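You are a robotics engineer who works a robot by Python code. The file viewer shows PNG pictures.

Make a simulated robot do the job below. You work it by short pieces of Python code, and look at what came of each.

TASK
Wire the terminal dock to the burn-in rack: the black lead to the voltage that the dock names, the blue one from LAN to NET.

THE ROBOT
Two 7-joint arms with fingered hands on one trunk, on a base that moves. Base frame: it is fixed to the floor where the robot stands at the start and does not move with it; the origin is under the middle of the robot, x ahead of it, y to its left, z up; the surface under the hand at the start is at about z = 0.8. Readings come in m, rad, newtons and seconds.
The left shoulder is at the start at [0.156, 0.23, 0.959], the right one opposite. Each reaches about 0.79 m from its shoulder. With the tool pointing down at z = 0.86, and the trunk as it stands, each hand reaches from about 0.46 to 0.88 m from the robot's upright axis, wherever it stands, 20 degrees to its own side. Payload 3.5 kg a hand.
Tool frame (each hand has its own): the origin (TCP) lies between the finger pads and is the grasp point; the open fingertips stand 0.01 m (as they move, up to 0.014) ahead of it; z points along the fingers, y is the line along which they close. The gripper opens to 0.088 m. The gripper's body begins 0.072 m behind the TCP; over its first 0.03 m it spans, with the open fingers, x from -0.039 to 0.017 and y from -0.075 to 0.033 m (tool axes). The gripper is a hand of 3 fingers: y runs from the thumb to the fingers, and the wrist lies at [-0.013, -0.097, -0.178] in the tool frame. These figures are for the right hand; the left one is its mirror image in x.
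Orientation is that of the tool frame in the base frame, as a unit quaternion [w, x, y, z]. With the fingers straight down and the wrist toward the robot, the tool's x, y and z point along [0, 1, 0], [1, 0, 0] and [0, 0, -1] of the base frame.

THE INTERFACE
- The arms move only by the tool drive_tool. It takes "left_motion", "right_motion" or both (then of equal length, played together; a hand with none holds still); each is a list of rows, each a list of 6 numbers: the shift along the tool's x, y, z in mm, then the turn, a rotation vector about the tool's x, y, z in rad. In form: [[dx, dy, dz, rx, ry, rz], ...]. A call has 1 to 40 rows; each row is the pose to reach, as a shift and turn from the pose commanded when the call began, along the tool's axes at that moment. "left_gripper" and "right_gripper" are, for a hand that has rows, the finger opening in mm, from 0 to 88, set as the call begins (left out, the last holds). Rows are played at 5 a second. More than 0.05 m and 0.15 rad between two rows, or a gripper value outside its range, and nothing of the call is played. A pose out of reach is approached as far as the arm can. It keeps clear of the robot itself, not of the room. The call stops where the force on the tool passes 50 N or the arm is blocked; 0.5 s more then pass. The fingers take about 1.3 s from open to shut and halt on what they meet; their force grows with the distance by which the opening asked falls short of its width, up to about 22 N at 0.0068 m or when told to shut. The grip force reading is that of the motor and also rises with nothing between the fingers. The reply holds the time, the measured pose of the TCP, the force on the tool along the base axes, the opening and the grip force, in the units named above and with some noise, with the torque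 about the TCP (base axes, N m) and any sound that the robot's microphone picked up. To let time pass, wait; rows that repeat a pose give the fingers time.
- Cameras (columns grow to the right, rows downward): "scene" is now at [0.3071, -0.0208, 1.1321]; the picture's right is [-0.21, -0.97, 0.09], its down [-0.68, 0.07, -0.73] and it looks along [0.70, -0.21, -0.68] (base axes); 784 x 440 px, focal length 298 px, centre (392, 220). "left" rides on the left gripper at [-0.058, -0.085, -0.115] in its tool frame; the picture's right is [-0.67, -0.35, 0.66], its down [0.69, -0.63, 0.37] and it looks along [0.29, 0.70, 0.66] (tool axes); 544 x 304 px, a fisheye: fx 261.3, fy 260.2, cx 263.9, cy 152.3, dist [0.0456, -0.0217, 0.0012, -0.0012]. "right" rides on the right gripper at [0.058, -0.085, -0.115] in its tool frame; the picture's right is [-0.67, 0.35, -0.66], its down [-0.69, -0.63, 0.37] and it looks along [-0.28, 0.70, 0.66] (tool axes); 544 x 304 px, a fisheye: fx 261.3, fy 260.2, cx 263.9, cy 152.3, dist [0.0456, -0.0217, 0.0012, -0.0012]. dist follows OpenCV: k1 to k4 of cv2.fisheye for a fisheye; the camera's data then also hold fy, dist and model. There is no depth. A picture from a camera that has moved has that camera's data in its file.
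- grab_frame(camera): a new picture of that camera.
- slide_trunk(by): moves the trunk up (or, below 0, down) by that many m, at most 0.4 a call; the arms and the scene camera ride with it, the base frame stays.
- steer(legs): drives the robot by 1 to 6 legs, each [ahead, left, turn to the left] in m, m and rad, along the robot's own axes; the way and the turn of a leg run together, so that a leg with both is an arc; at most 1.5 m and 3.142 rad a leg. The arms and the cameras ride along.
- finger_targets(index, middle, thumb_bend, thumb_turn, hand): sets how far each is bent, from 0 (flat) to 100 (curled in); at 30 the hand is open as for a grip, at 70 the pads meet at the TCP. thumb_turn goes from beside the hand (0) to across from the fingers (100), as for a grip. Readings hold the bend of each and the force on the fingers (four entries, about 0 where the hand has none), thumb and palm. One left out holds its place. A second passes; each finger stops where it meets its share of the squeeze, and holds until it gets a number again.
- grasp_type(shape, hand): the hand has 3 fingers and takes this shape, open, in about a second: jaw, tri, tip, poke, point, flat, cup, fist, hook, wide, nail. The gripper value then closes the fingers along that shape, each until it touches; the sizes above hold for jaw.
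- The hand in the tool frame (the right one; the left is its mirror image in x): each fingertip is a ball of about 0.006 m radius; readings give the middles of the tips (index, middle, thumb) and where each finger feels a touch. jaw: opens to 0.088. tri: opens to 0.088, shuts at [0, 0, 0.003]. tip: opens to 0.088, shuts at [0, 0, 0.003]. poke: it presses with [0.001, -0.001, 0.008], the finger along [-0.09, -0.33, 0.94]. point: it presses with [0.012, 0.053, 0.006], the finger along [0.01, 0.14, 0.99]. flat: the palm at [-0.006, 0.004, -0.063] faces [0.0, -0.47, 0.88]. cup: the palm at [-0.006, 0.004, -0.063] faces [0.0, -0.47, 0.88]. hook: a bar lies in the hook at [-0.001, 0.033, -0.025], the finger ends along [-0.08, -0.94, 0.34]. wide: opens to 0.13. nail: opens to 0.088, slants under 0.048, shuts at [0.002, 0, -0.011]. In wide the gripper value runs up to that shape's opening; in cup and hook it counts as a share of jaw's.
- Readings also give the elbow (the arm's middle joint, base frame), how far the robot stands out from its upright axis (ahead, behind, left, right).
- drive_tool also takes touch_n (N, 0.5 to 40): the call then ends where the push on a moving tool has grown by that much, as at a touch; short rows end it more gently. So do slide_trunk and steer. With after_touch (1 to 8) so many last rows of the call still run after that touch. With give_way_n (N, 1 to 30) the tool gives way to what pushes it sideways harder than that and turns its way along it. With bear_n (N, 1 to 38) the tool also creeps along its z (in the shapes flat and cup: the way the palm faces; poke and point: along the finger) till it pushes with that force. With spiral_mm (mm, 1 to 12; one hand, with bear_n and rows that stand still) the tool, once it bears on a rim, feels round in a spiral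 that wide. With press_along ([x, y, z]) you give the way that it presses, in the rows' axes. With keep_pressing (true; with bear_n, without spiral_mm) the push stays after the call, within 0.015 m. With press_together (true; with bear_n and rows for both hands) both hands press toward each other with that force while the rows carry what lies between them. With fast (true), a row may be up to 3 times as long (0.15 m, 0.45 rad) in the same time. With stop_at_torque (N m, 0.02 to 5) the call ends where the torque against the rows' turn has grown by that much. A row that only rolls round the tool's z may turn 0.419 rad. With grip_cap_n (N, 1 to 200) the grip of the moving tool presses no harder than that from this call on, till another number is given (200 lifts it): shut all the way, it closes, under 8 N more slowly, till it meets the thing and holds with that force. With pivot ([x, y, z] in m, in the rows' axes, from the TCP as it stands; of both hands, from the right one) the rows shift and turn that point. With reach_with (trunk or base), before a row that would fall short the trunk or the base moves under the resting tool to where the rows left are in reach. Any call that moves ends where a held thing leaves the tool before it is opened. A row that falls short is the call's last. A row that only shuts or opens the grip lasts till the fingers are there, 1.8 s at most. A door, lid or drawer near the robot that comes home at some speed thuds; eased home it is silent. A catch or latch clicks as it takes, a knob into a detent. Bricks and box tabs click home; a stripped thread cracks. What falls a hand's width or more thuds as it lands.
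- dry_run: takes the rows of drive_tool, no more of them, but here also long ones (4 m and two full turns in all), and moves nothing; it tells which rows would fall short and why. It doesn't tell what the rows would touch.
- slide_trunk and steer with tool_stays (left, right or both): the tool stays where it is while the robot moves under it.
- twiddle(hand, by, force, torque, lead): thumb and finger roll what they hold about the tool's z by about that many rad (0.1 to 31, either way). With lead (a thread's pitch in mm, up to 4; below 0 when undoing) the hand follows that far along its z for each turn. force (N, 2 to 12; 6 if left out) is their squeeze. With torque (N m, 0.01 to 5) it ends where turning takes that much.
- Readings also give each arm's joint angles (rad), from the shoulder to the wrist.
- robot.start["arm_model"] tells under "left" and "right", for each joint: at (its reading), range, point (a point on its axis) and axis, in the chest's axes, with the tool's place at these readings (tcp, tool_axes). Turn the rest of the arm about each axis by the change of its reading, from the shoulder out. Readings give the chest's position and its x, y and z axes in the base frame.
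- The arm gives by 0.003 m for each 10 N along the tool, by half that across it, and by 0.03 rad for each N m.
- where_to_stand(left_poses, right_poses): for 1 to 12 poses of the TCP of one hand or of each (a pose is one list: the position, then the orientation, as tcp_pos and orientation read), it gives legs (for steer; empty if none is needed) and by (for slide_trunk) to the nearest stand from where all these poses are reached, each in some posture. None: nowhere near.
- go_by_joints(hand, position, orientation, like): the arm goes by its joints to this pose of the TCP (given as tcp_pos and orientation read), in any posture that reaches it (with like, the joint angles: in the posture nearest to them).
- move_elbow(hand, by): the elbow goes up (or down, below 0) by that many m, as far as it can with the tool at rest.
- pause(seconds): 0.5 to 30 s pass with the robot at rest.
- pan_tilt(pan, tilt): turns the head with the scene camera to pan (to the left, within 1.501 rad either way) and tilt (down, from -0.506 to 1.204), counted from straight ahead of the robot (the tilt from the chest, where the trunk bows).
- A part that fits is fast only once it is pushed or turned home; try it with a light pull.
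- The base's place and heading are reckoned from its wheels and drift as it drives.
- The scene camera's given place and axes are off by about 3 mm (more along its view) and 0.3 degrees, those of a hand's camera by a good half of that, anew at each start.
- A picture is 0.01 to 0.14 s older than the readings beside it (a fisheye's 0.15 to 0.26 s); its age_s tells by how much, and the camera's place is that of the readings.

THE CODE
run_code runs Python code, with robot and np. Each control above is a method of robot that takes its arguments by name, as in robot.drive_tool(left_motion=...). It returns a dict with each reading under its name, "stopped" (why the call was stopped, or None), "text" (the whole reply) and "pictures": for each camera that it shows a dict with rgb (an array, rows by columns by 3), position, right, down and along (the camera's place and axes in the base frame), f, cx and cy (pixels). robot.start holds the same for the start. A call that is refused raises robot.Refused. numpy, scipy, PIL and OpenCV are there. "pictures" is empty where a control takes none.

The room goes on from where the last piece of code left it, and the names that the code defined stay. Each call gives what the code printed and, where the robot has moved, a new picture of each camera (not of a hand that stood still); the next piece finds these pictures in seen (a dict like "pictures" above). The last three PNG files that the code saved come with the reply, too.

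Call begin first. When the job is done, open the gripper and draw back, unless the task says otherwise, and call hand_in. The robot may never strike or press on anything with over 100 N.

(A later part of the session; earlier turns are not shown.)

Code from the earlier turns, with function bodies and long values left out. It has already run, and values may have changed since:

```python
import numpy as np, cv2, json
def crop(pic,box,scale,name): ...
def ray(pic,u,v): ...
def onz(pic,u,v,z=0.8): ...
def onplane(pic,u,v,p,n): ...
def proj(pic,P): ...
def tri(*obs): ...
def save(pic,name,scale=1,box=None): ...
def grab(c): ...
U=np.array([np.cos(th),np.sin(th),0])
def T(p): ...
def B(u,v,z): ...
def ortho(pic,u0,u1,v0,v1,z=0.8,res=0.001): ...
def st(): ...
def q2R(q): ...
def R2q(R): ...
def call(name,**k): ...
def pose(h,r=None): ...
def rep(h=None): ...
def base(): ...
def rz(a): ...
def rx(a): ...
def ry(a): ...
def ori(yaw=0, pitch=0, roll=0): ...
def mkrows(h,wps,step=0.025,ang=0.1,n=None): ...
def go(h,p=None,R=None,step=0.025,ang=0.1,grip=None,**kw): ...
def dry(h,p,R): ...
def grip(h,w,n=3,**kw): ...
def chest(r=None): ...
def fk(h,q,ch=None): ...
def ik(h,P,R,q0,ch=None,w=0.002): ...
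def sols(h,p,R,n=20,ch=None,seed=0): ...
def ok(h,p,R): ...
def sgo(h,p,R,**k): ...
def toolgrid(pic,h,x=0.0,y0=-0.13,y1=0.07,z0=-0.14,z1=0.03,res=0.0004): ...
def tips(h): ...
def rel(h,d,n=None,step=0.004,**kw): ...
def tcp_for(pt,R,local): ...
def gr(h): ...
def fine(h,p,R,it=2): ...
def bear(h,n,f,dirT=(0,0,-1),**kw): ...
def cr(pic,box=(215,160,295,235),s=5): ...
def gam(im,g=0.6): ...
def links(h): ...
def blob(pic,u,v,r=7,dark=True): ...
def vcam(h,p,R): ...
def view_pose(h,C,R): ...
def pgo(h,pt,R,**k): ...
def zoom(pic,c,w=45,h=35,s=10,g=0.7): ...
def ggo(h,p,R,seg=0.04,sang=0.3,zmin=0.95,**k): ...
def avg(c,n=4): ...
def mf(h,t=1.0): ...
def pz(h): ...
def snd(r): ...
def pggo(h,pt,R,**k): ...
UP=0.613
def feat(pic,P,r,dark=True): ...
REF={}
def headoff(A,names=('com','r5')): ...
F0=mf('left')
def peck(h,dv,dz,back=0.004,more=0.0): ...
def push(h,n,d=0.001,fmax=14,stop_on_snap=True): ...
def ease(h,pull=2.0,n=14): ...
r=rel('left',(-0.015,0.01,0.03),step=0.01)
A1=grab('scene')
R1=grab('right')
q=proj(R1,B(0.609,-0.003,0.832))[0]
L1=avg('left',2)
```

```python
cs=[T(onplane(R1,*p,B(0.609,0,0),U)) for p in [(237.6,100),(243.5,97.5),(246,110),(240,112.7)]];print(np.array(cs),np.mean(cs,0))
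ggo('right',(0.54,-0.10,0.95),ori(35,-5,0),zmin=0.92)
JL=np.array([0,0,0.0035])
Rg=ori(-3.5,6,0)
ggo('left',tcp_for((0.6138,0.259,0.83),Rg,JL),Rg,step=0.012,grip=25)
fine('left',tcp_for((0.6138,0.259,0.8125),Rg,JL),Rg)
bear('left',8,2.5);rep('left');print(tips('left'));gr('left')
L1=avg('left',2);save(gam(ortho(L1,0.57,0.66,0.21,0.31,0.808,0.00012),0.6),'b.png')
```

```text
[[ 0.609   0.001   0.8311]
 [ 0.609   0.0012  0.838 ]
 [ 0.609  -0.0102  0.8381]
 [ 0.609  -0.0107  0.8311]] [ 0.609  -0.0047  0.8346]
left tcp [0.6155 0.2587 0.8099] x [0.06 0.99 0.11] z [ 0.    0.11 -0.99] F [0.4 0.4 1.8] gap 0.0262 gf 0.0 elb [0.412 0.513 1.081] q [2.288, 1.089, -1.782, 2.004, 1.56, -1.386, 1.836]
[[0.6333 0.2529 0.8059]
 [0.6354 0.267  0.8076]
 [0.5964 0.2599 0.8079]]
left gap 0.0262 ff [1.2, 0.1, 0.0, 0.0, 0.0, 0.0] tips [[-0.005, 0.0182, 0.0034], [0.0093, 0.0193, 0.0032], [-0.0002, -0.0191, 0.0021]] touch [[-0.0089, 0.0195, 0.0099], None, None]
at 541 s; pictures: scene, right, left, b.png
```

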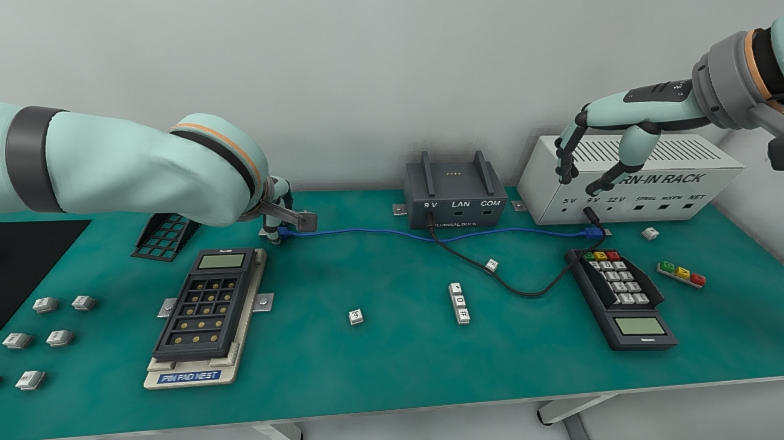

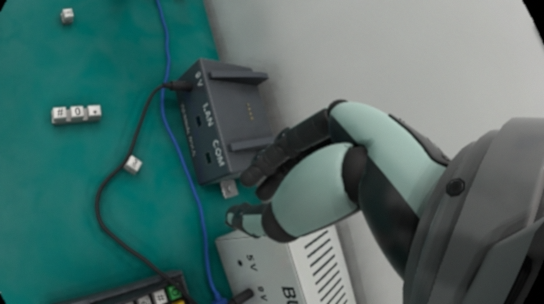

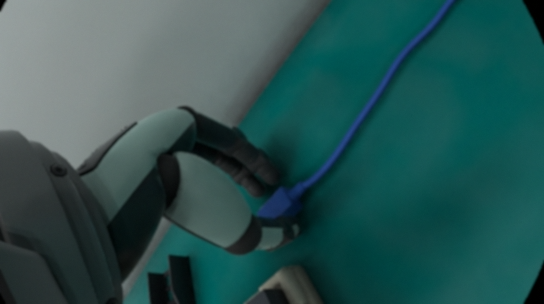

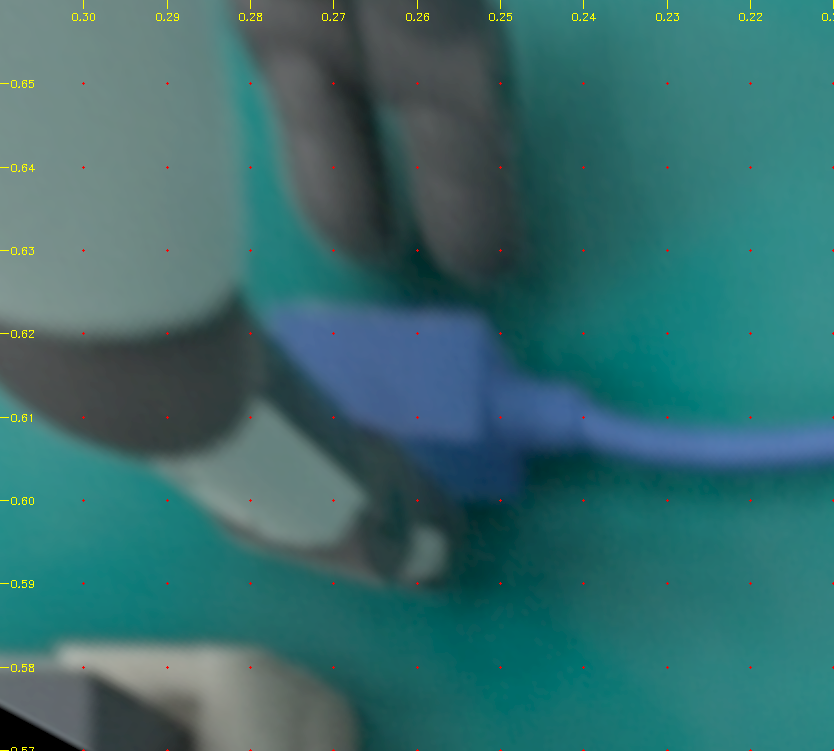

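```python
rel('left',(0,0,0.003),n=1)
Rg=ori(-3.5,5,-2)
p=T(pose('left')[0])
fine('left',p+[-0.002,0.0012,0],Rg)
bear('left',7,3);rep('left');print(tips('left'));gr('left')
bear('left',10,2.5,left_gripper=0,grip_cap_n=10); rep('left');gr('left')
rel('left',(0,0,0.008),n=3);rep('left');gr('left')
ims=[gam(cr(grab('left'),(240,160,320,235),5))]
for i in range(2):
    call('pause',seconds=10);gr('left');ims.append(gam(cr(grab('left'),(240,160,320,235),5)))
save(np.hstack(ims),'c.png')
def pj(h): return T(pose(h)[0]+pose(h)[1]@JL)
L1=avg('left',2);save(gam(ortho(L1,0.57,0.66,0.21,0.31,pj('left')[2]+0.002,0.00012),0.6),'b.png')
```

```text
left tcp [0.6152 0.2595 0.8111] x [0.05 0.99 0.09] z [ 0.04  0.09 -1.  ] F [ 0.8 -1.2  4.3] gap 0.0243 gf 0.1 elb [0.405 0.518 1.082] q [2.278, 1.105, -1.78, 2.039, 1.496, -1.386, 1.894]
[[0.6337 0.2541 0.8077]
 [0.6351 0.268  0.8095]
 [0.5963 0.2608 0.807 ]]
left gap 0.0243 ff [0.0, 0.1, 0.0, 0.0, 4.7, 0.0] tips [[-0.0047, 0.0186, 0.0037], [0.0093, 0.0193, 0.0032], [-0.0001, -0.0191, 0.0034]] touch [None, None, [-0.0029, -0.0228, 0.0103]]
left tcp [0.6139 0.2599 0.8104] x [0.05 0.99 0.09] z [ 0.05  0.09 -1.  ] F [-0.3  0.4  3. ] gap 0.0124 gf 10.4 elb [0.405 0.518 1.082] q [2.278, 1.107, -1.78, 2.042, 1.492, -1.388, 1.899]
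left gap 0.0124 ff [5.9, 3.5, 0.0, 0.0, 11.6, 0.0] tips [[-0.0049, 0.0119, 0.0035], [0.0087, 0.0121, 0.0029], [0.0, -0.0112, 0.0013]] touch [[-0.0049, 0.0076, 0.0035], [0.0095, 0.0074, 0.0029], [0.0001, -0.0078, 0.0045]]
left tcp [0.6144 0.261  0.817 ] x [0.05 0.99 0.09] z [ 0.05  0.09 -1.  ] F [-1.3 -0.5  0.4] gap 0.012 gf 9.3 elb [0.405 0.516 1.082] q [2.29, 1.115, -1.775, 2.042, 1.513, -1.393, 1.883]
left gap 0.012 ff [5.4, 3.9, 0.1, 0.0, 9.3, 0.1] tips [[-0.0049, 0.0119, 0.0035], [0.0087, 0.0121, 0.0029], [0.001, -0.0102, 0.0027]] touch [[-0.0048, 0.0078, 0.0032], [0.0087, 0.0085, 0.0021], [0.0011, -0.0066, 0.0023]]
left gap 0.0121 ff [5.6, 3.4, 0.0, 0.1, 8.9, 0.1] tips [[-0.0046, 0.0101, 0.0022], [0.0087, 0.0121, 0.0029], [0.0012, -0.0116, 0.0016]] touch [[-0.0053, 0.0066, 0.0016], [0.009, 0.0086, 0.0037], [0.0003, -0.008, 0.0026]]
left gap 0.0117 ff [5.1, 3.5, 0.0, 0.0, 8.6, 0.1] tips [[-0.0046, 0.0101, 0.0022], [0.0087, 0.0121, 0.0029], [0.0012, -0.0116, 0.0016]] touch [[-0.0053, 0.0081, 0.0027], [0.0082, 0.0079, 0.0028], [0.0009, -0.0071, 0.0019]]
at 568 s; pictures: scene, left, c.png, b.png
```

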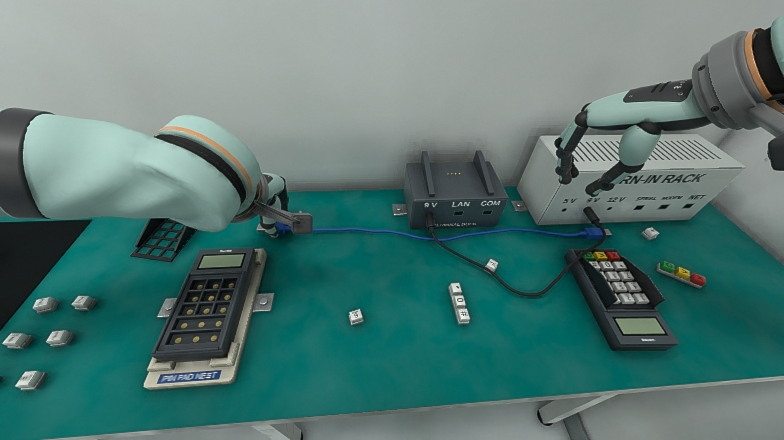

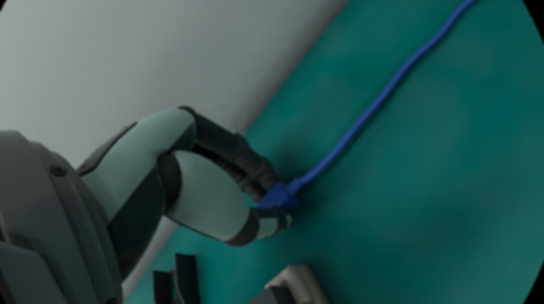

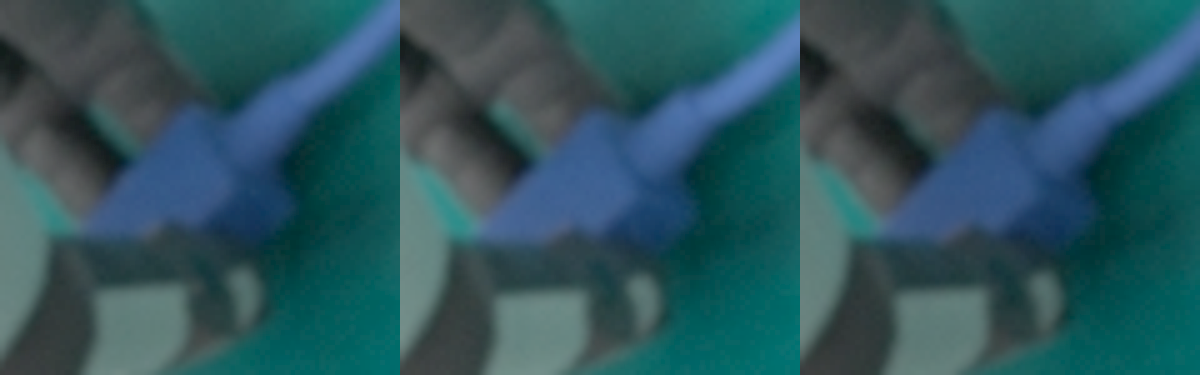

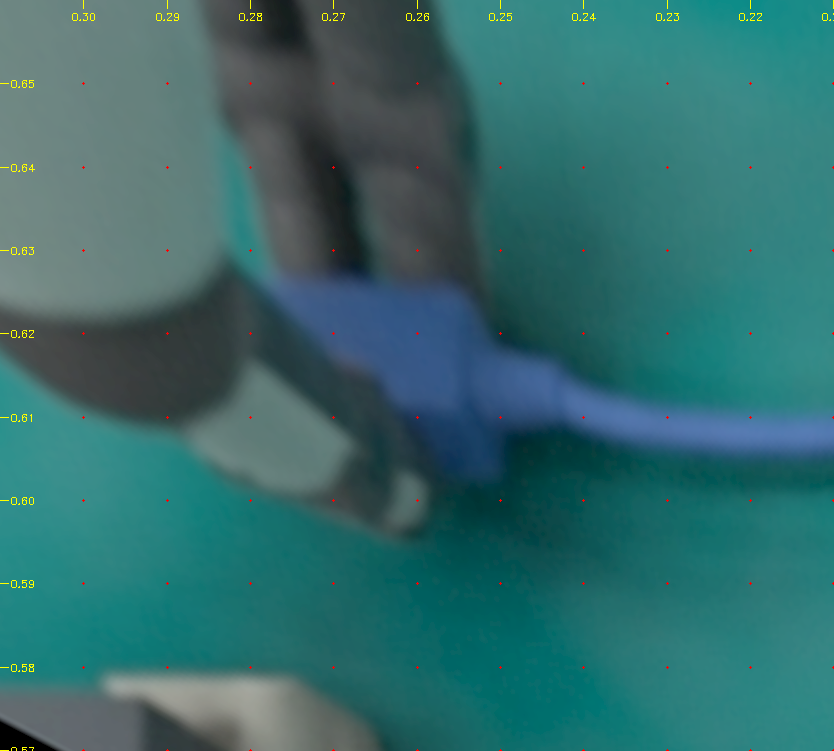

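```python
Rg=ori(0,5,-2)
ggo('left',(0.608,0.255,0.87),Rg,step=0.01)
ggo('left',(0.595,0.33,0.93),Rg,step=0.008)
A1=grab('scene');save(A1,'a.png',2.5,(200,140,680,340))
ggo('left',(0.592,0.42,0.97),Rg,step=0.008)
rep('left');gr('left')
A1=grab('scene');save(A1,'b.png',2.5,(200,140,680,340))
```

```text
off by 0.003 0.01
off by 0.004 0.002
left tcp [0.5901 0.4198 0.9712] x [0.   1.   0.08] z [ 0.04  0.08 -1.  ] F [1.2 1.  1.3] gap 0.0121 gf 9.9 elb [0.284 0.622 1.091] q [2.494, 1.627, -1.635, 1.998, 1.965, -1.588, 1.354]
left gap 0.0121 ff [5.5, 3.3, 0.1, 0.0, 8.9, 0.1] tips [[-0.0046, 0.0101, 0.0022], [0.0087, 0.0111, 0.003], [-0.0003, -0.0118, 0.0019]] touch [[-0.0047, 0.0075, 0.0029], [0.0091, 0.007, 0.0031], [-0.0002, -0.0078, 0.0021]]
at 579 s; pictures: scene, left, a.png, b.png
```

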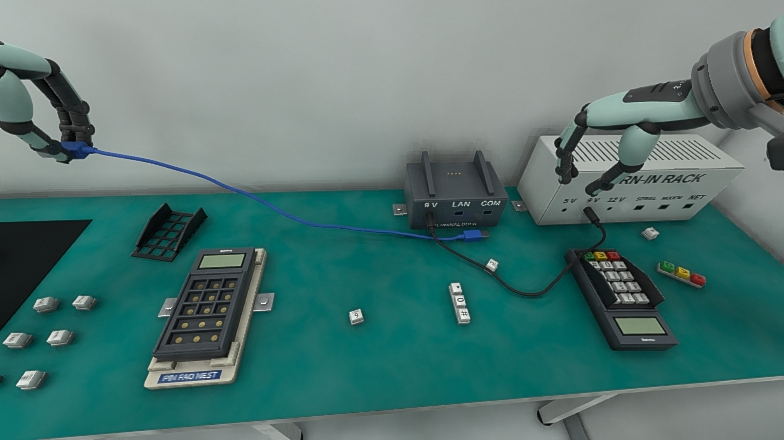

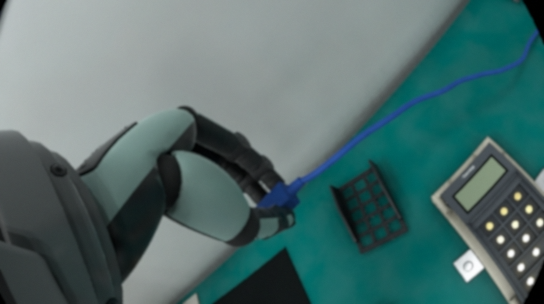

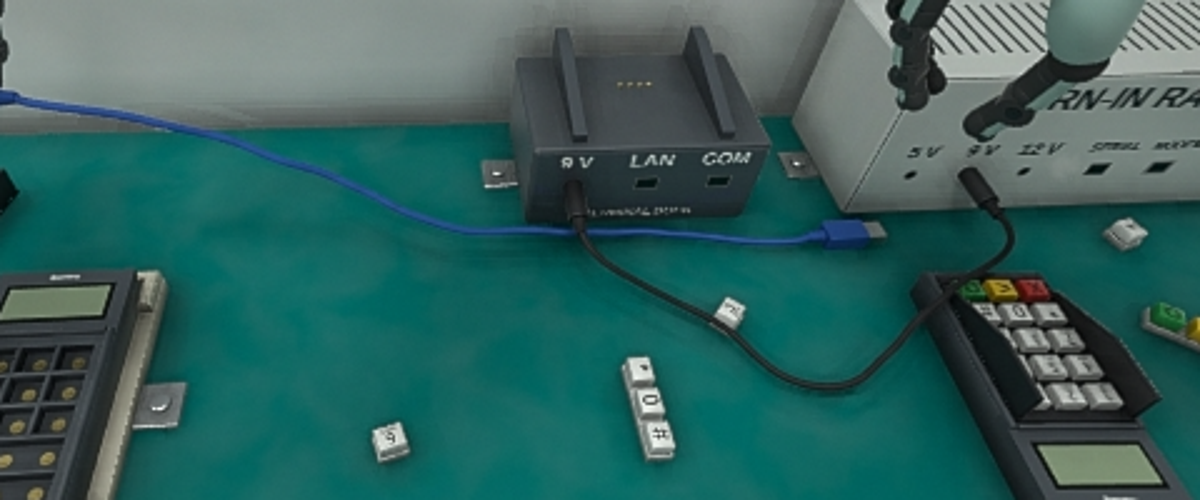

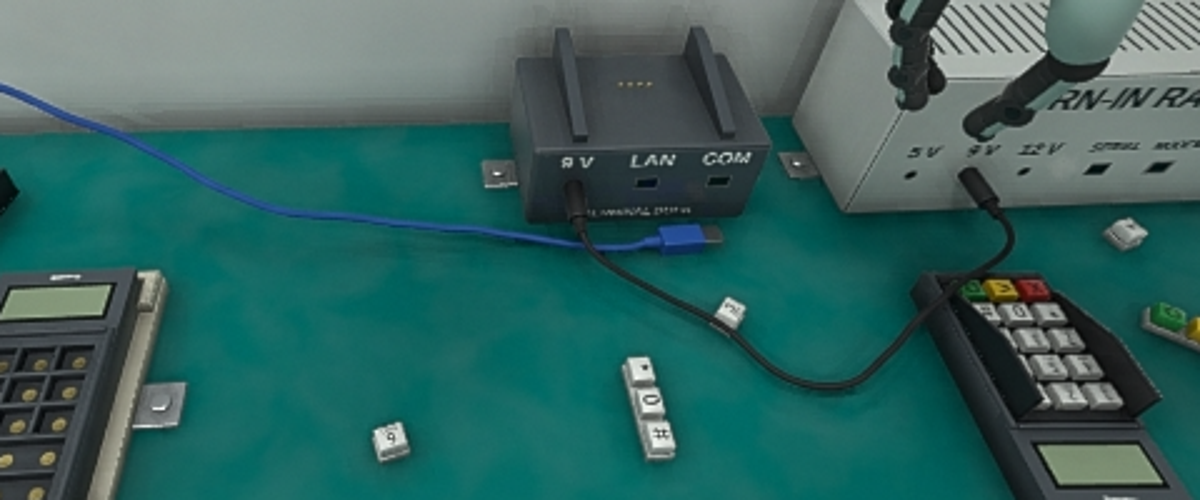

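```python
ggo('left',(0.592,0.50,0.98),Rg,step=0.008)
A1=grab('scene');save(A1,'a.png',2.5,(200,140,680,340));rep('left')
ggo('left',(0.592,0.575,0.985),Rg,step=0.008)
rep('left');gr('left')
A1=grab('scene');save(ortho(A1,0.42,0.72,-0.15,0.5,0.804,0.0005),'b.png')
```

```text
off by 0.0035 0.003
left tcp [0.5926 0.5    0.9802] x [-0.01  1.    0.09] z [ 0.03  0.09 -1.  ] F [ 0.7  0.2 -0.6] gap 0.0121 gf 10.1 elb [0.25  0.641 1.075] q [2.442, 1.775, -1.595, 1.888, 2.0, -1.569, 1.087]
left tcp [0.5926 0.5745 0.9869] x [0.   1.   0.08] z [ 0.03  0.08 -1.  ] F [ 0.4  0.  -0.1] gap 0.0121 gf 10.1 elb [0.228 0.648 1.067] q [2.386, 1.864, -1.567, 1.728, 2.051, -1.532, 0.808]
left gap 0.0121 ff [5.6, 3.3, 0.1, 0.0, 8.9, 0.0] tips [[-0.0046, 0.0101, 0.0022], [0.0087, 0.0111, 0.003], [-0.0003, -0.0118, 0.0019]] touch [[-0.0057, 0.0072, 0.0032], [0.0098, 0.0074, 0.0027], [0.0002, -0.0087, 0.0022]]
at 585 s; pictures: scene, left, a.png, b.png
```

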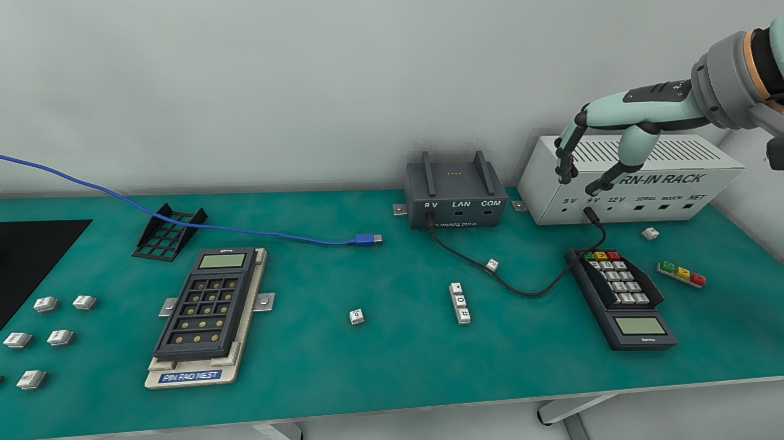

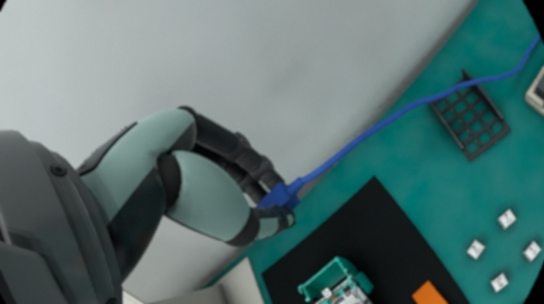

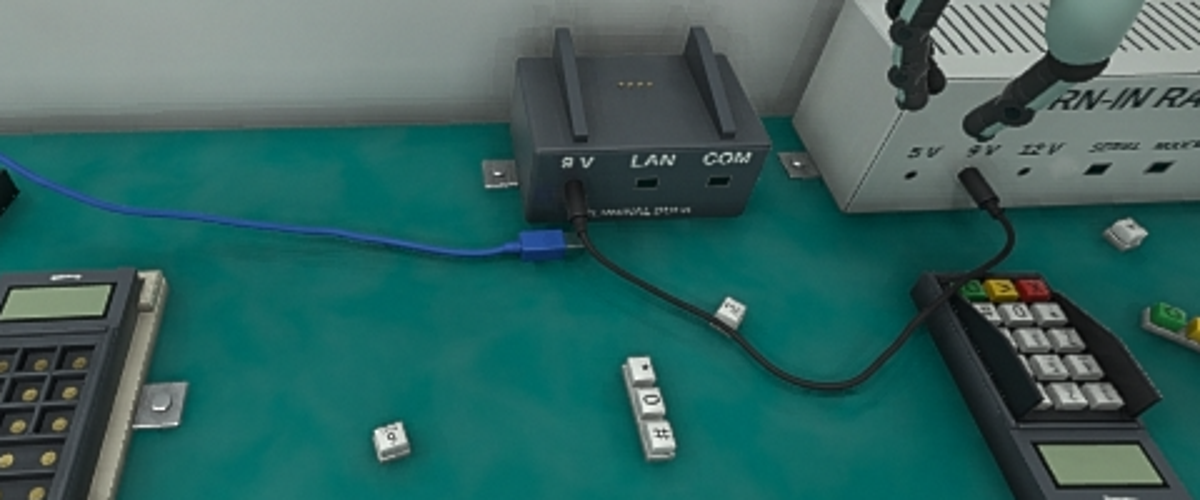

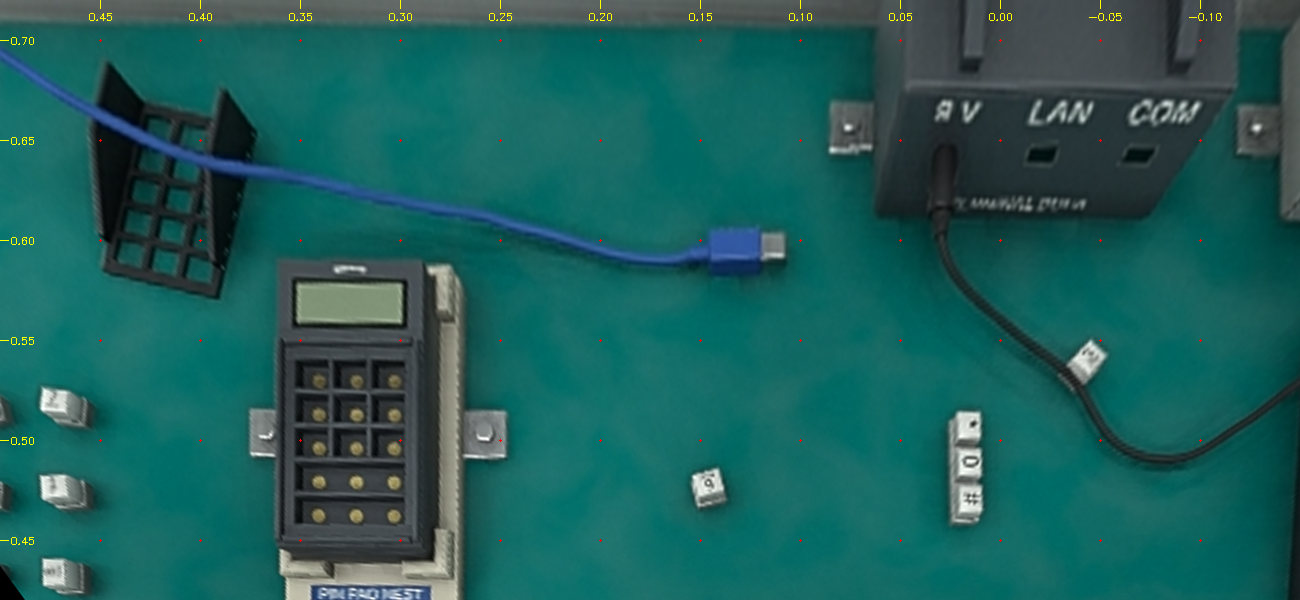

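```python
grip('right',25,5)
ggo('right',(0.56,0.05,0.93),ori(5,-5,-2),zmin=0.93)
ggo('right',(0.58,0.12,0.87),ori(4,-5,-2),zmin=0.93);rep('right')
R1=grab('right');save(gam(ortho(R1,0.55,0.64,0.08,0.19,0.810,0.00012),0.7),'b.png')
```

```text
right tcp [0.5786 0.1186 0.8694] x [-0.07  0.99 -0.09] z [ 0.04 -0.09 -1.  ] F [ 0.4  0.6 -0.4] gap 0.0216 gf 0.0 elb [ 0.452 -0.174  1.04 ] q [2.115, 0.841, -1.288, 1.963, 1.791, -1.972, 2.131]
at 594 s; pictures: scene, right, b.png
```

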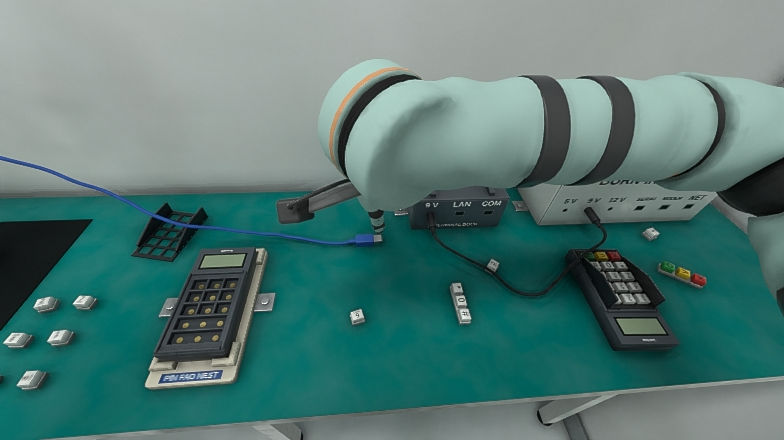

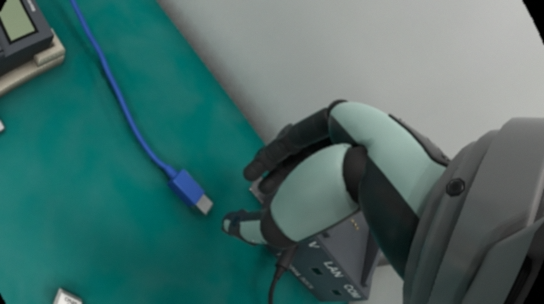

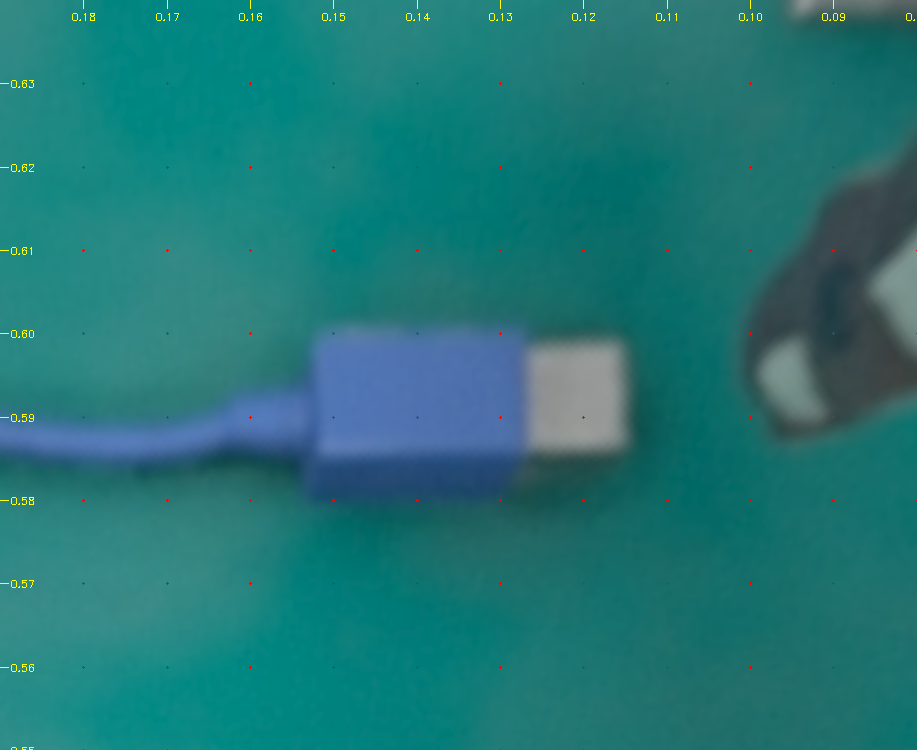

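```python
Rg=ori(0.7,-5,-1.5)
ggo('right',tcp_for((0.5925,0.142,0.83),Rg,JL),Rg,step=0.012,grip=27,zmin=0.93)
fine('right',tcp_for((0.5925,0.142,0.8125),Rg,JL),Rg)
bear('right',8,2.5);rep('right');print(tips('right'));gr('right')
R1=grab('right');save(gam(ortho(R1,0.55,0.64,0.09,0.19,0.808,0.00012),0.6),'b.png')
```

```text
right tcp [0.5921 0.1423 0.8108] x [-0.01  1.   -0.09] z [ 0.03 -0.09 -1.  ] F [-0.7 -0.1  0.3] gap 0.0277 gf 0.1 elb [ 0.466 -0.145  1.007] q [2.035, 0.721, -1.367, 1.88, 1.649, -1.937, 2.208]
[[0.6115 0.147  0.8075]
 [0.6124 0.1337 0.8089]
 [0.5704 0.1417 0.8085]]
right gap 0.0277 ff [0.1, 0.0, 0.0, 0.1, 0.7, 0.0] tips [[0.0047, 0.0194, 0.0035], [-0.0086, 0.0201, 0.0033], [-0.0002, -0.0217, 0.0017]] touch [None, None, [0.0025, -0.0228, 0.0106]]
at 599 s; pictures: scene, right, b.png
```

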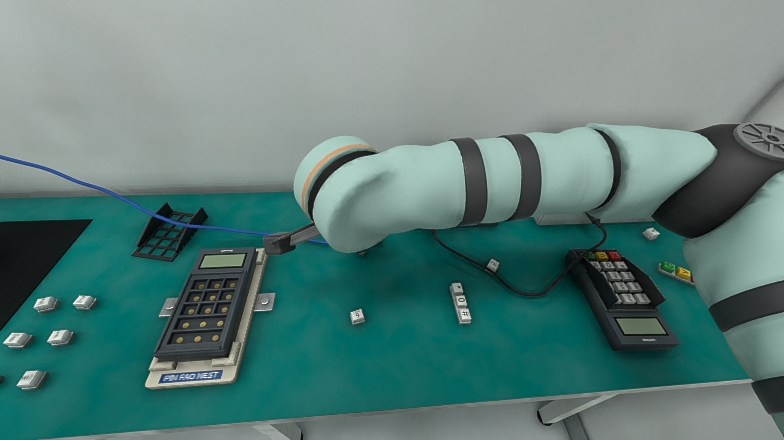

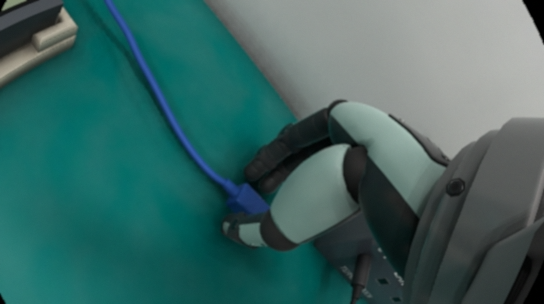

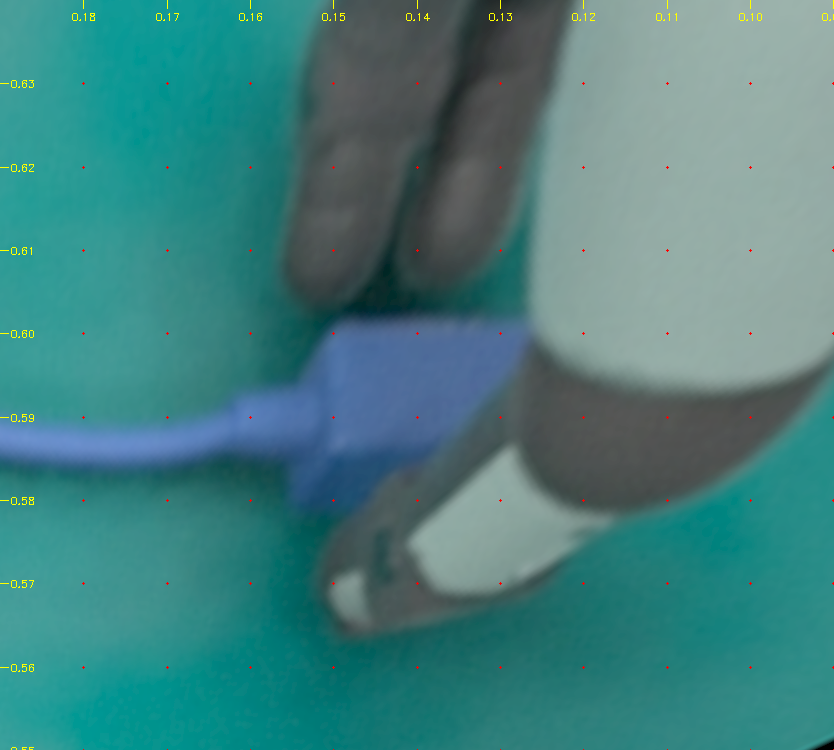

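```python
rel('right',(0,0,0.003),n=1)
rel('right',(0.001,-0.003,0),n=2)
bear('right',7,3);rep('right');gr('right')
R1=grab('right');save(gam(ortho(R1,0.55,0.64,0.09,0.19,0.808,0.00015),0.6),'a.png')
bear('right',10,2.5,right_gripper=0,grip_cap_n=10); rep('right');gr('right')
rel('right',(0,0,0.008),n=3);rep('right');gr('right')
call('pause',seconds=3);gr('right')
R1=grab('right');save(gam(ortho(R1,0.55,0.64,0.09,0.19,pj('right')[2]+0.002,0.00012),0.6),'b.png')
```

```text
right tcp [0.5925 0.1398 0.8099] x [-0.01  1.   -0.08] z [ 0.03 -0.08 -1.  ] F [-1.2 -0.7  3.4] gap 0.0274 gf 0.0 elb [ 0.464 -0.148  1.005] q [2.032, 0.728, -1.365, 1.881, 1.644, -1.932, 2.199]
right gap 0.0274 ff [0.1, 0.0, 0.0, 0.0, 2.6, 0.0] tips [[0.0047, 0.0194, 0.0035], [-0.0086, 0.0201, 0.0033], [0.0, -0.0207, 0.0023]] touch [None, None, [0.003, -0.0233, 0.0105]]
right tcp [0.5923 0.1399 0.8101] x [-0.01  1.   -0.08] z [ 0.03 -0.08 -1.  ] F [ 0.5 -0.3  2.1] gap 0.0087 gf 9.5 elb [ 0.465 -0.15   1.005] q [2.033, 0.728, -1.367, 1.883, 1.646, -1.934, 2.203]
right gap 0.0087 ff [7.3, 3.0, 0.1, 0.0, 12.5, 0.0] tips [[0.0055, 0.0069, 0.0033], [-0.01, 0.0082, 0.0026], [0.0, -0.0155, 0.0036]] touch [[0.0055, 0.004, 0.0029], [-0.0105, 0.0041, 0.0031], [0.0003, -0.0112, 0.0048]]
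right tcp [0.595  0.1388 0.8178] x [-0.01  1.   -0.08] z [ 0.04 -0.08 -1.  ] F [0.2 0.4 0.9] gap 0.0086 gf 9.7 elb [ 0.463 -0.147  1.01 ] q [2.046, 0.733, -1.36, 1.88, 1.66, -1.937, 2.196]
right gap 0.0086 ff [6.9, 3.1, 0.1, 0.1, 10.1, 0.0] tips [[0.0055, 0.0069, 0.0033], [-0.01, 0.0082, 0.0026], [-0.0003, -0.0149, 0.0028]] touch [[0.0047, 0.0037, 0.0033], [-0.0103, 0.0044, 0.0026], [-0.0003, -0.0113, 0.0028]]
right gap 0.008 ff [5.9, 4.0, 0.0, 0.1, 10.0, 0.0] tips [[0.0063, 0.0072, 0.0041], [-0.01, 0.0082, 0.0026], [-0.0003, -0.0149, 0.0028]] touch [[0.0054, 0.0037, 0.0032], [-0.0102, 0.0038, 0.0031], [-0.0011, -0.0116, 0.0036]]
at 609 s; pictures: scene, right, a.png, b.png
```

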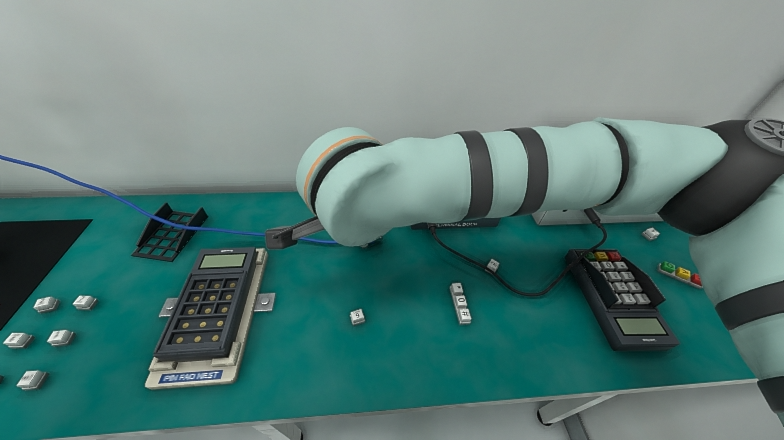

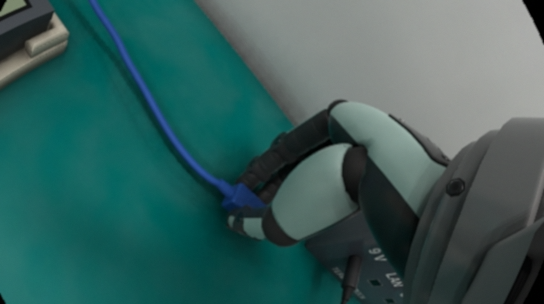

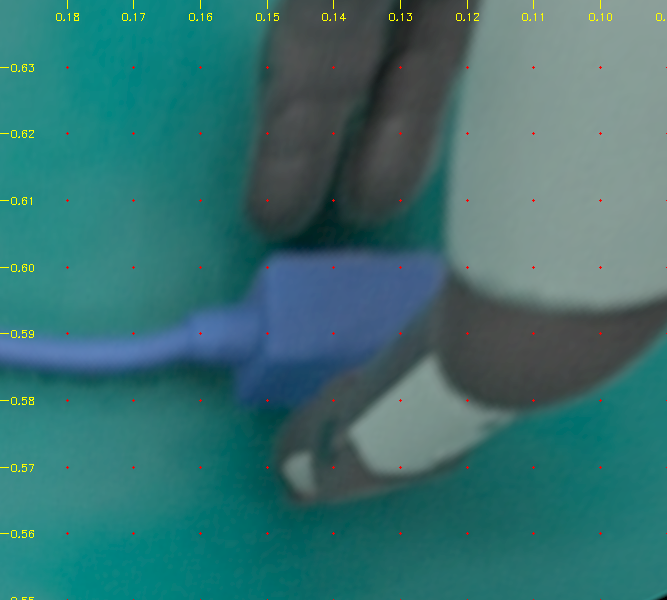

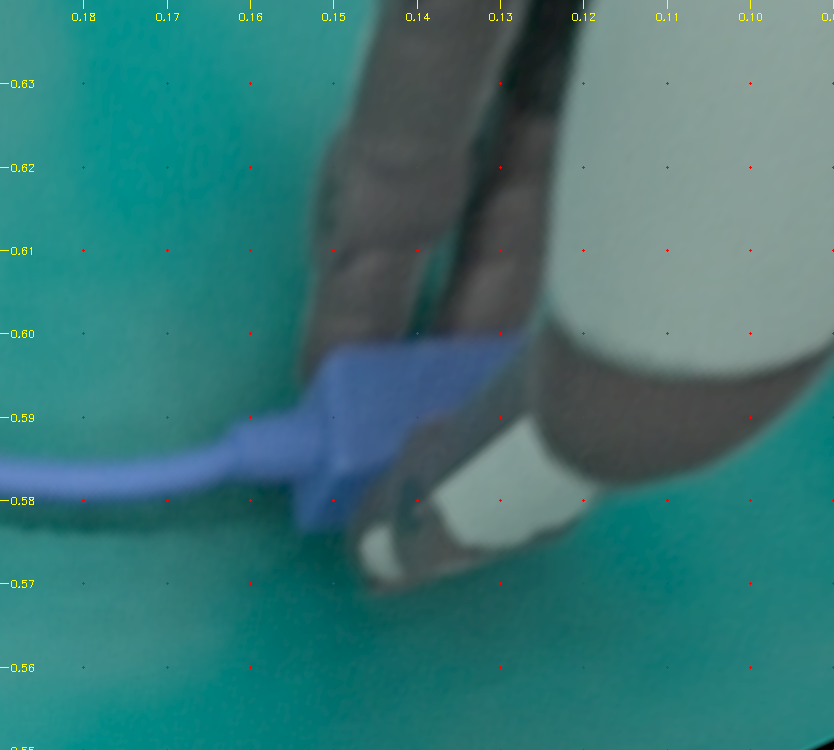

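```python
BL={'right':np.array([0,-0.0038,0.0053]),'left':np.array([0,-0.0003,0.0053])}
def pb(h): return T(pose(h)[0]+pose(h)[1]@BL[h])
def go2(pl,Rl,pr,Rr,n):
    a=dict(left_motion=mkrows('left',[(B(*pl),Rl)],n=[n]),right_motion=mkrows('right',[(B(*pr),Rr)],n=[n]))
    t=robot.dry_run(**a)['text']
    if not t.startswith('every row'): print(t[:600]); raise RuntimeError('reach')
    r=call('drive_tool',**a)
    if r.get('stopped'): raise RuntimeError('stopped')
    for h in ['left','right']:
        if st()[h+'_elbow'][2]<0.94: raise RuntimeError('elbow low '+h)
    return r
go2((0.585,0.55,1.02),ori(0,5,-2),(0.585,0.135,0.88),ori(3,-5,-1),10)
go2((0.55,0.45,1.06),ori(-10,5,-2),(0.565,0.06,0.90),ori(35,-5,-1),14)
rep();A1=grab('scene');save(A1,'a.png',1)
go2((0.50,0.35,1.07),ori(-25,5,-2),(0.560,0.0,0.89),ori(86,-5,-0.7),16)
rep();gr('left');gr('right');print(st()['stands out'])
```

```text
left tcp [0.5477 0.4528 1.061 ] x [0.17 0.98 0.09] z [ 0.05  0.08 -1.  ] F [-0.9 -0.5  0.2] gap 0.0114 gf 10.1 elb [0.255 0.631 1.095] q [2.548, 1.724, -1.408, 1.871, 2.292, -1.834, 1.101]
right tcp [0.5652 0.0604 0.8995] x [-0.58  0.81 -0.09] z [ 0.07 -0.06 -1.  ] F [-0.4  0.8  0.7] gap 0.0087 gf 10.1 elb [ 0.414 -0.268  1.006] q [1.876, 1.138, -0.963, 2.1, 1.813, -1.653, 1.276]
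left tcp [0.5016 0.3491 1.0686] x [0.42 0.91 0.08] z [ 0.06  0.06 -1.  ] F [ 0.7 -0.3 -0.1] gap 0.0113 gf 9.9 elb [0.274 0.611 1.115] q [2.63, 1.609, -1.367, 2.014, 2.416, -1.768, 1.141]
right tcp [0.5611 0.0008 0.8896] x [-0.99  0.07 -0.08] z [ 0.08  0.01 -1.  ] F [ 0.9 -0.9 -0.2] gap 0.0087 gf 9.8 elb [ 0.385 -0.309  0.959] q [1.557, 1.22, -0.658, 1.869, 2.372, -1.597, -0.019]
left gap 0.0113 ff [5.1, 3.4, 0.0, 0.0, 8.6, 0.0] tips [[-0.0063, 0.0107, 0.0019], [0.0096, 0.0108, 0.0032], [0.0004, -0.0115, 0.003]] touch [[-0.0058, 0.0062, 0.0024], [0.0087, 0.0073, 0.0031], [0.0001, -0.0084, 0.0028]]
right gap 0.0087 ff [6.8, 2.9, 0.0, 0.0, 9.7, 0.0] tips [[0.0063, 0.0072, 0.0041], [-0.0083, 0.0081, 0.003], [-0.0002, -0.0155, 0.0022]] touch [[0.0061, 0.0039, 0.0028], [-0.0088, 0.0045, 0.0028], [0.0001, -0.0107, 0.0038]]
[0.589, 0.262, 0.538, 0.521]
at 620 s; pictures: scene, right, left, a.png
```

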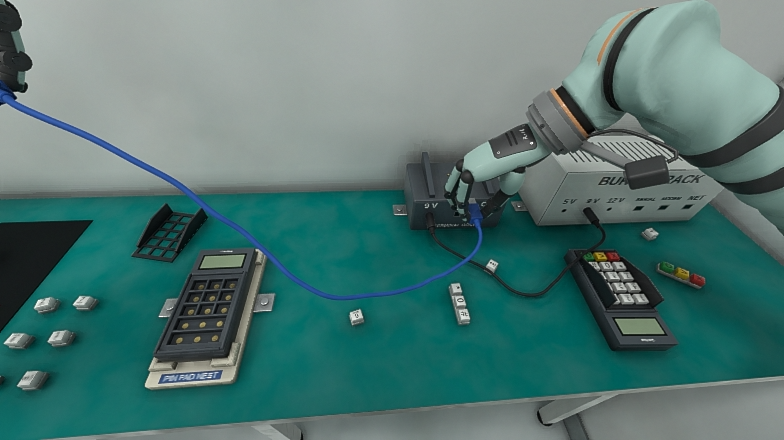

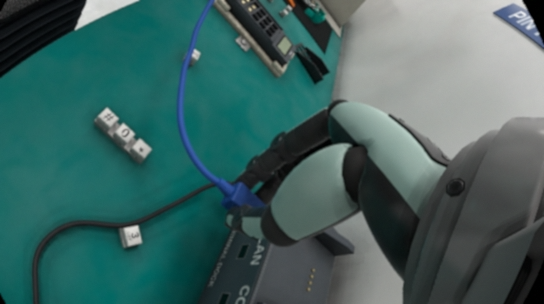

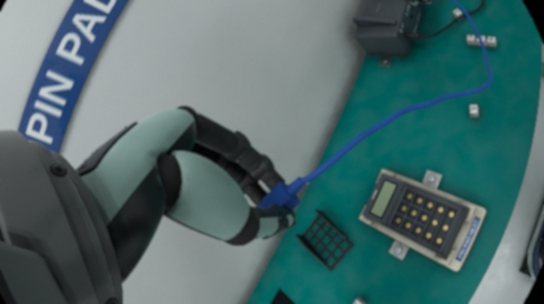

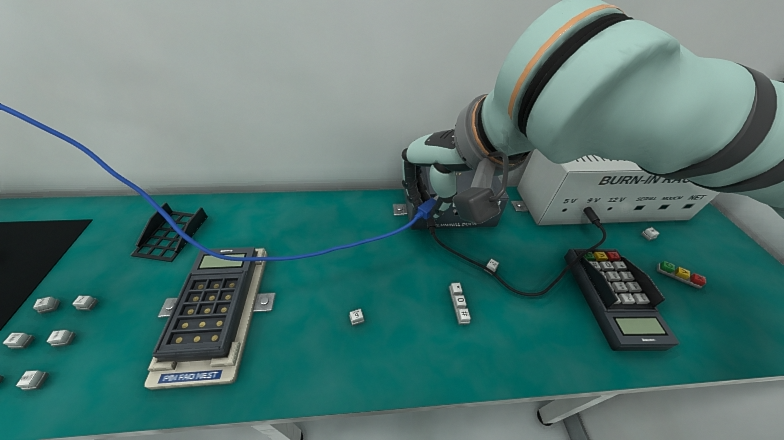

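```python
call('move_elbow',hand='right',by=0.08);rep('right')
Rg=ori(86,-5,-0.7)
ggo('right',tcp_for((0.570,-0.004,0.8375),Rg,BL['right']),Rg,step=0.008,zmin=0.94)
rep('right');print(pb('right'));gr('right')
R1=grab('right');A1=grab('scene')
save(gam(ortho(R1,0.54,0.625,-0.07,0.04,pb('right')[2],0.00012),0.6),'b.png')
save(zoom(A1,(462,222),30,24,14,0.6),'c.png')
```

```text
right tcp [0.5607 0.0012 0.89  ] x [-0.99  0.07 -0.08] z [ 0.08  0.01 -1.  ] F [ 0.2 -0.2 -0.5] gap 0.0087 gf 9.9 elb [ 0.36  -0.315  1.035] q [1.929, 1.386, -1.222, 1.88, 2.475, -1.246, -0.29]
right tcp [0.57   0.0012 0.8422] x [-0.99  0.07 -0.09] z [ 0.09  0.01 -1.  ] F [-0.7  0.3  0.1] gap 0.0087 gf 10.0 elb [ 0.367 -0.315  1.018] q [1.822, 1.358, -1.227, 1.885, 2.368, -1.154, -0.354]
[ 0.5702 -0.0025  0.8369]
right gap 0.0087 ff [6.7, 2.8, 0.1, 0.1, 9.5, 0.0] tips [[0.0063, 0.0072, 0.0041], [-0.0083, 0.0081, 0.003], [-0.0002, -0.0155, 0.0022]] touch [[0.0062, 0.0034, 0.0027], [-0.0089, 0.0038, 0.0029], [0.0003, -0.0109, 0.0032]]
zoom origin 432 198 s 14
at 623 s; pictures: scene, right, b.png, c.png
```

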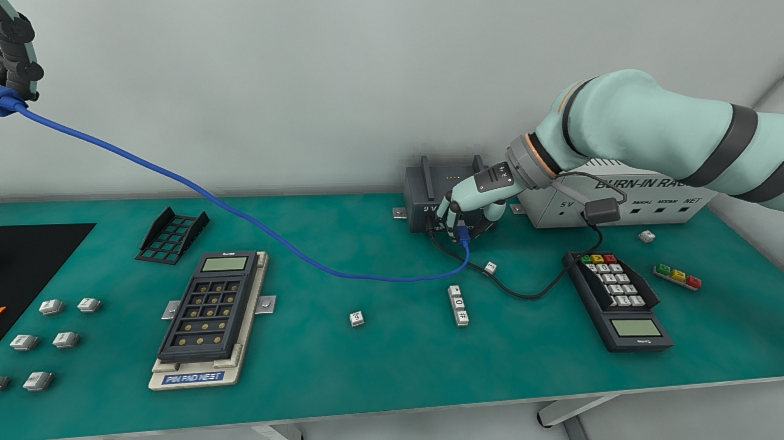

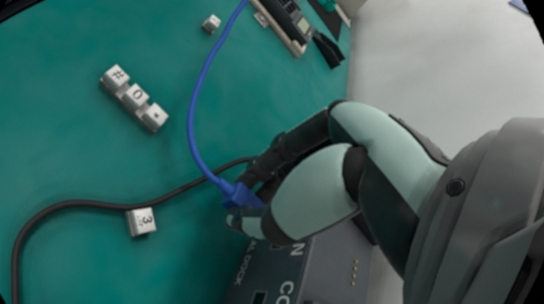

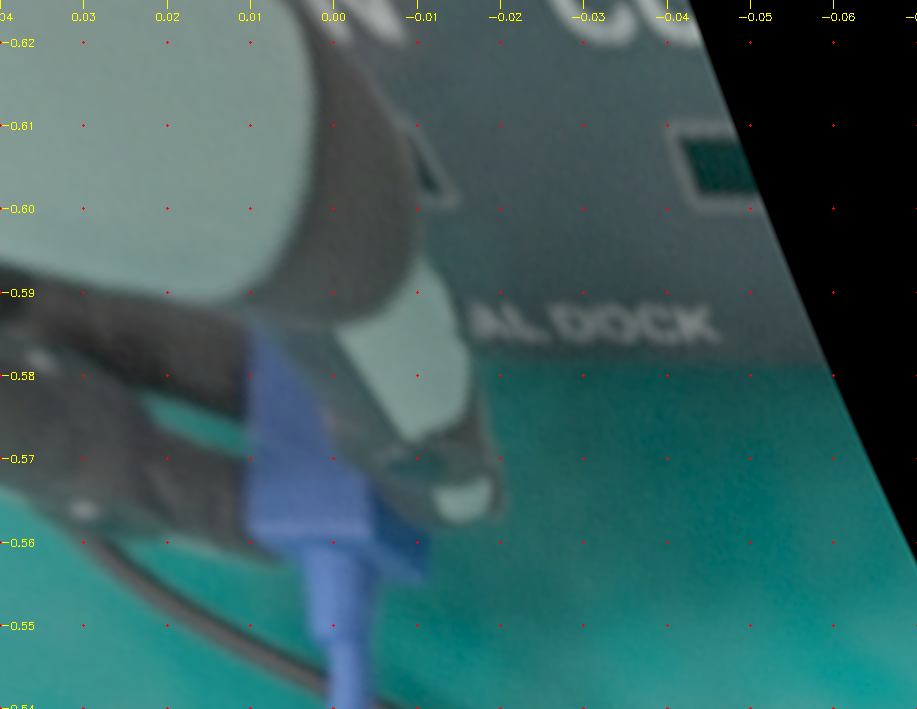

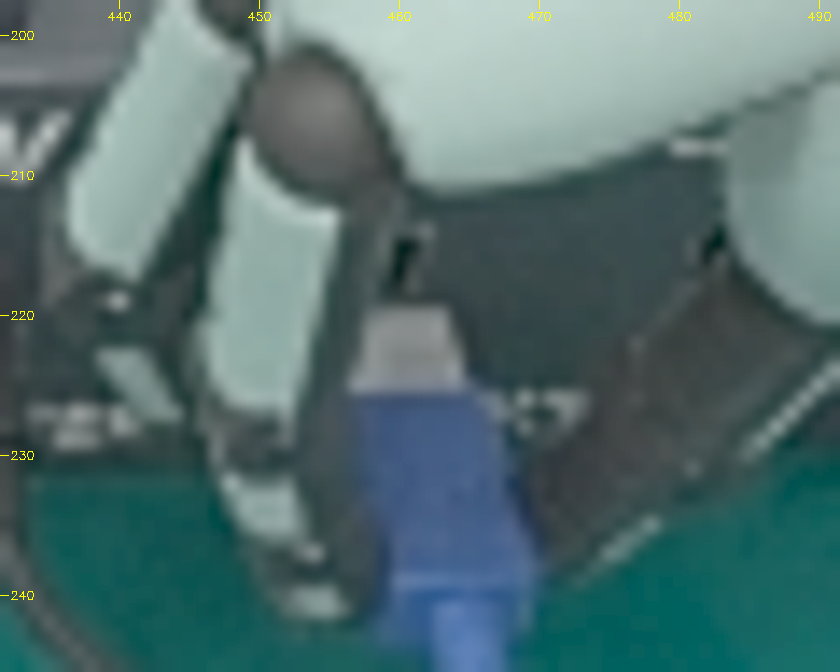

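```python
off=headoff(A1,('r5',)); sock=REF['lan']+off; print(sock,proj(A1,B(*sock)))
for du in [0.008,0.010,0.012]:print(du,T(onplane(A1,460.8,219.3,B(UP-du,0,0),U))-sock-[0,0,0.0038])
rel('right',(0.005,-0.004,0.001),n=3)
rep('right');print(pb('right'))
R1=grab('right');A1=grab('scene')
save(gam(ortho(R1,0.54,0.625,-0.07,0.04,pb('right')[2],0.00012),0.6),'b.png')
save(zoom(A1,(462,222),30,24,14,0.6),'c.png')
off=headoff(A1,('r5',)); sock=REF['lan']+off; print(sock,proj(A1,B(*sock)))
```

```text
offs [array([ 0.    , -0.0001, -0.0001])]
[ 0.613  -0.007   0.8344] [[457.0885 216.3417]]
0.008 [-0.008  -0.0033 -0.0022]
0.01 [-0.01   -0.0023 -0.0001]
0.012 [-0.012  -0.0014  0.0021]
right tcp [ 0.5738 -0.0038  0.8434] x [-0.99  0.07 -0.09] z [ 0.09  0.01 -1.  ] F [-0.4 -0.4  0.6] gap 0.0087 gf 10.0 elb [ 0.365 -0.316  1.012] q [1.817, 1.358, -1.222, 1.866, 2.382, -1.166, -0.372]
[ 0.574  -0.0075  0.8381]
zoom origin 432 198 s 14
offs [array([-0.    , -0.0001, -0.0002])]
[ 0.613  -0.007   0.8343] [[457.0916 216.327 ]]
at 624 s; pictures: scene, right, b.png, c.png
```

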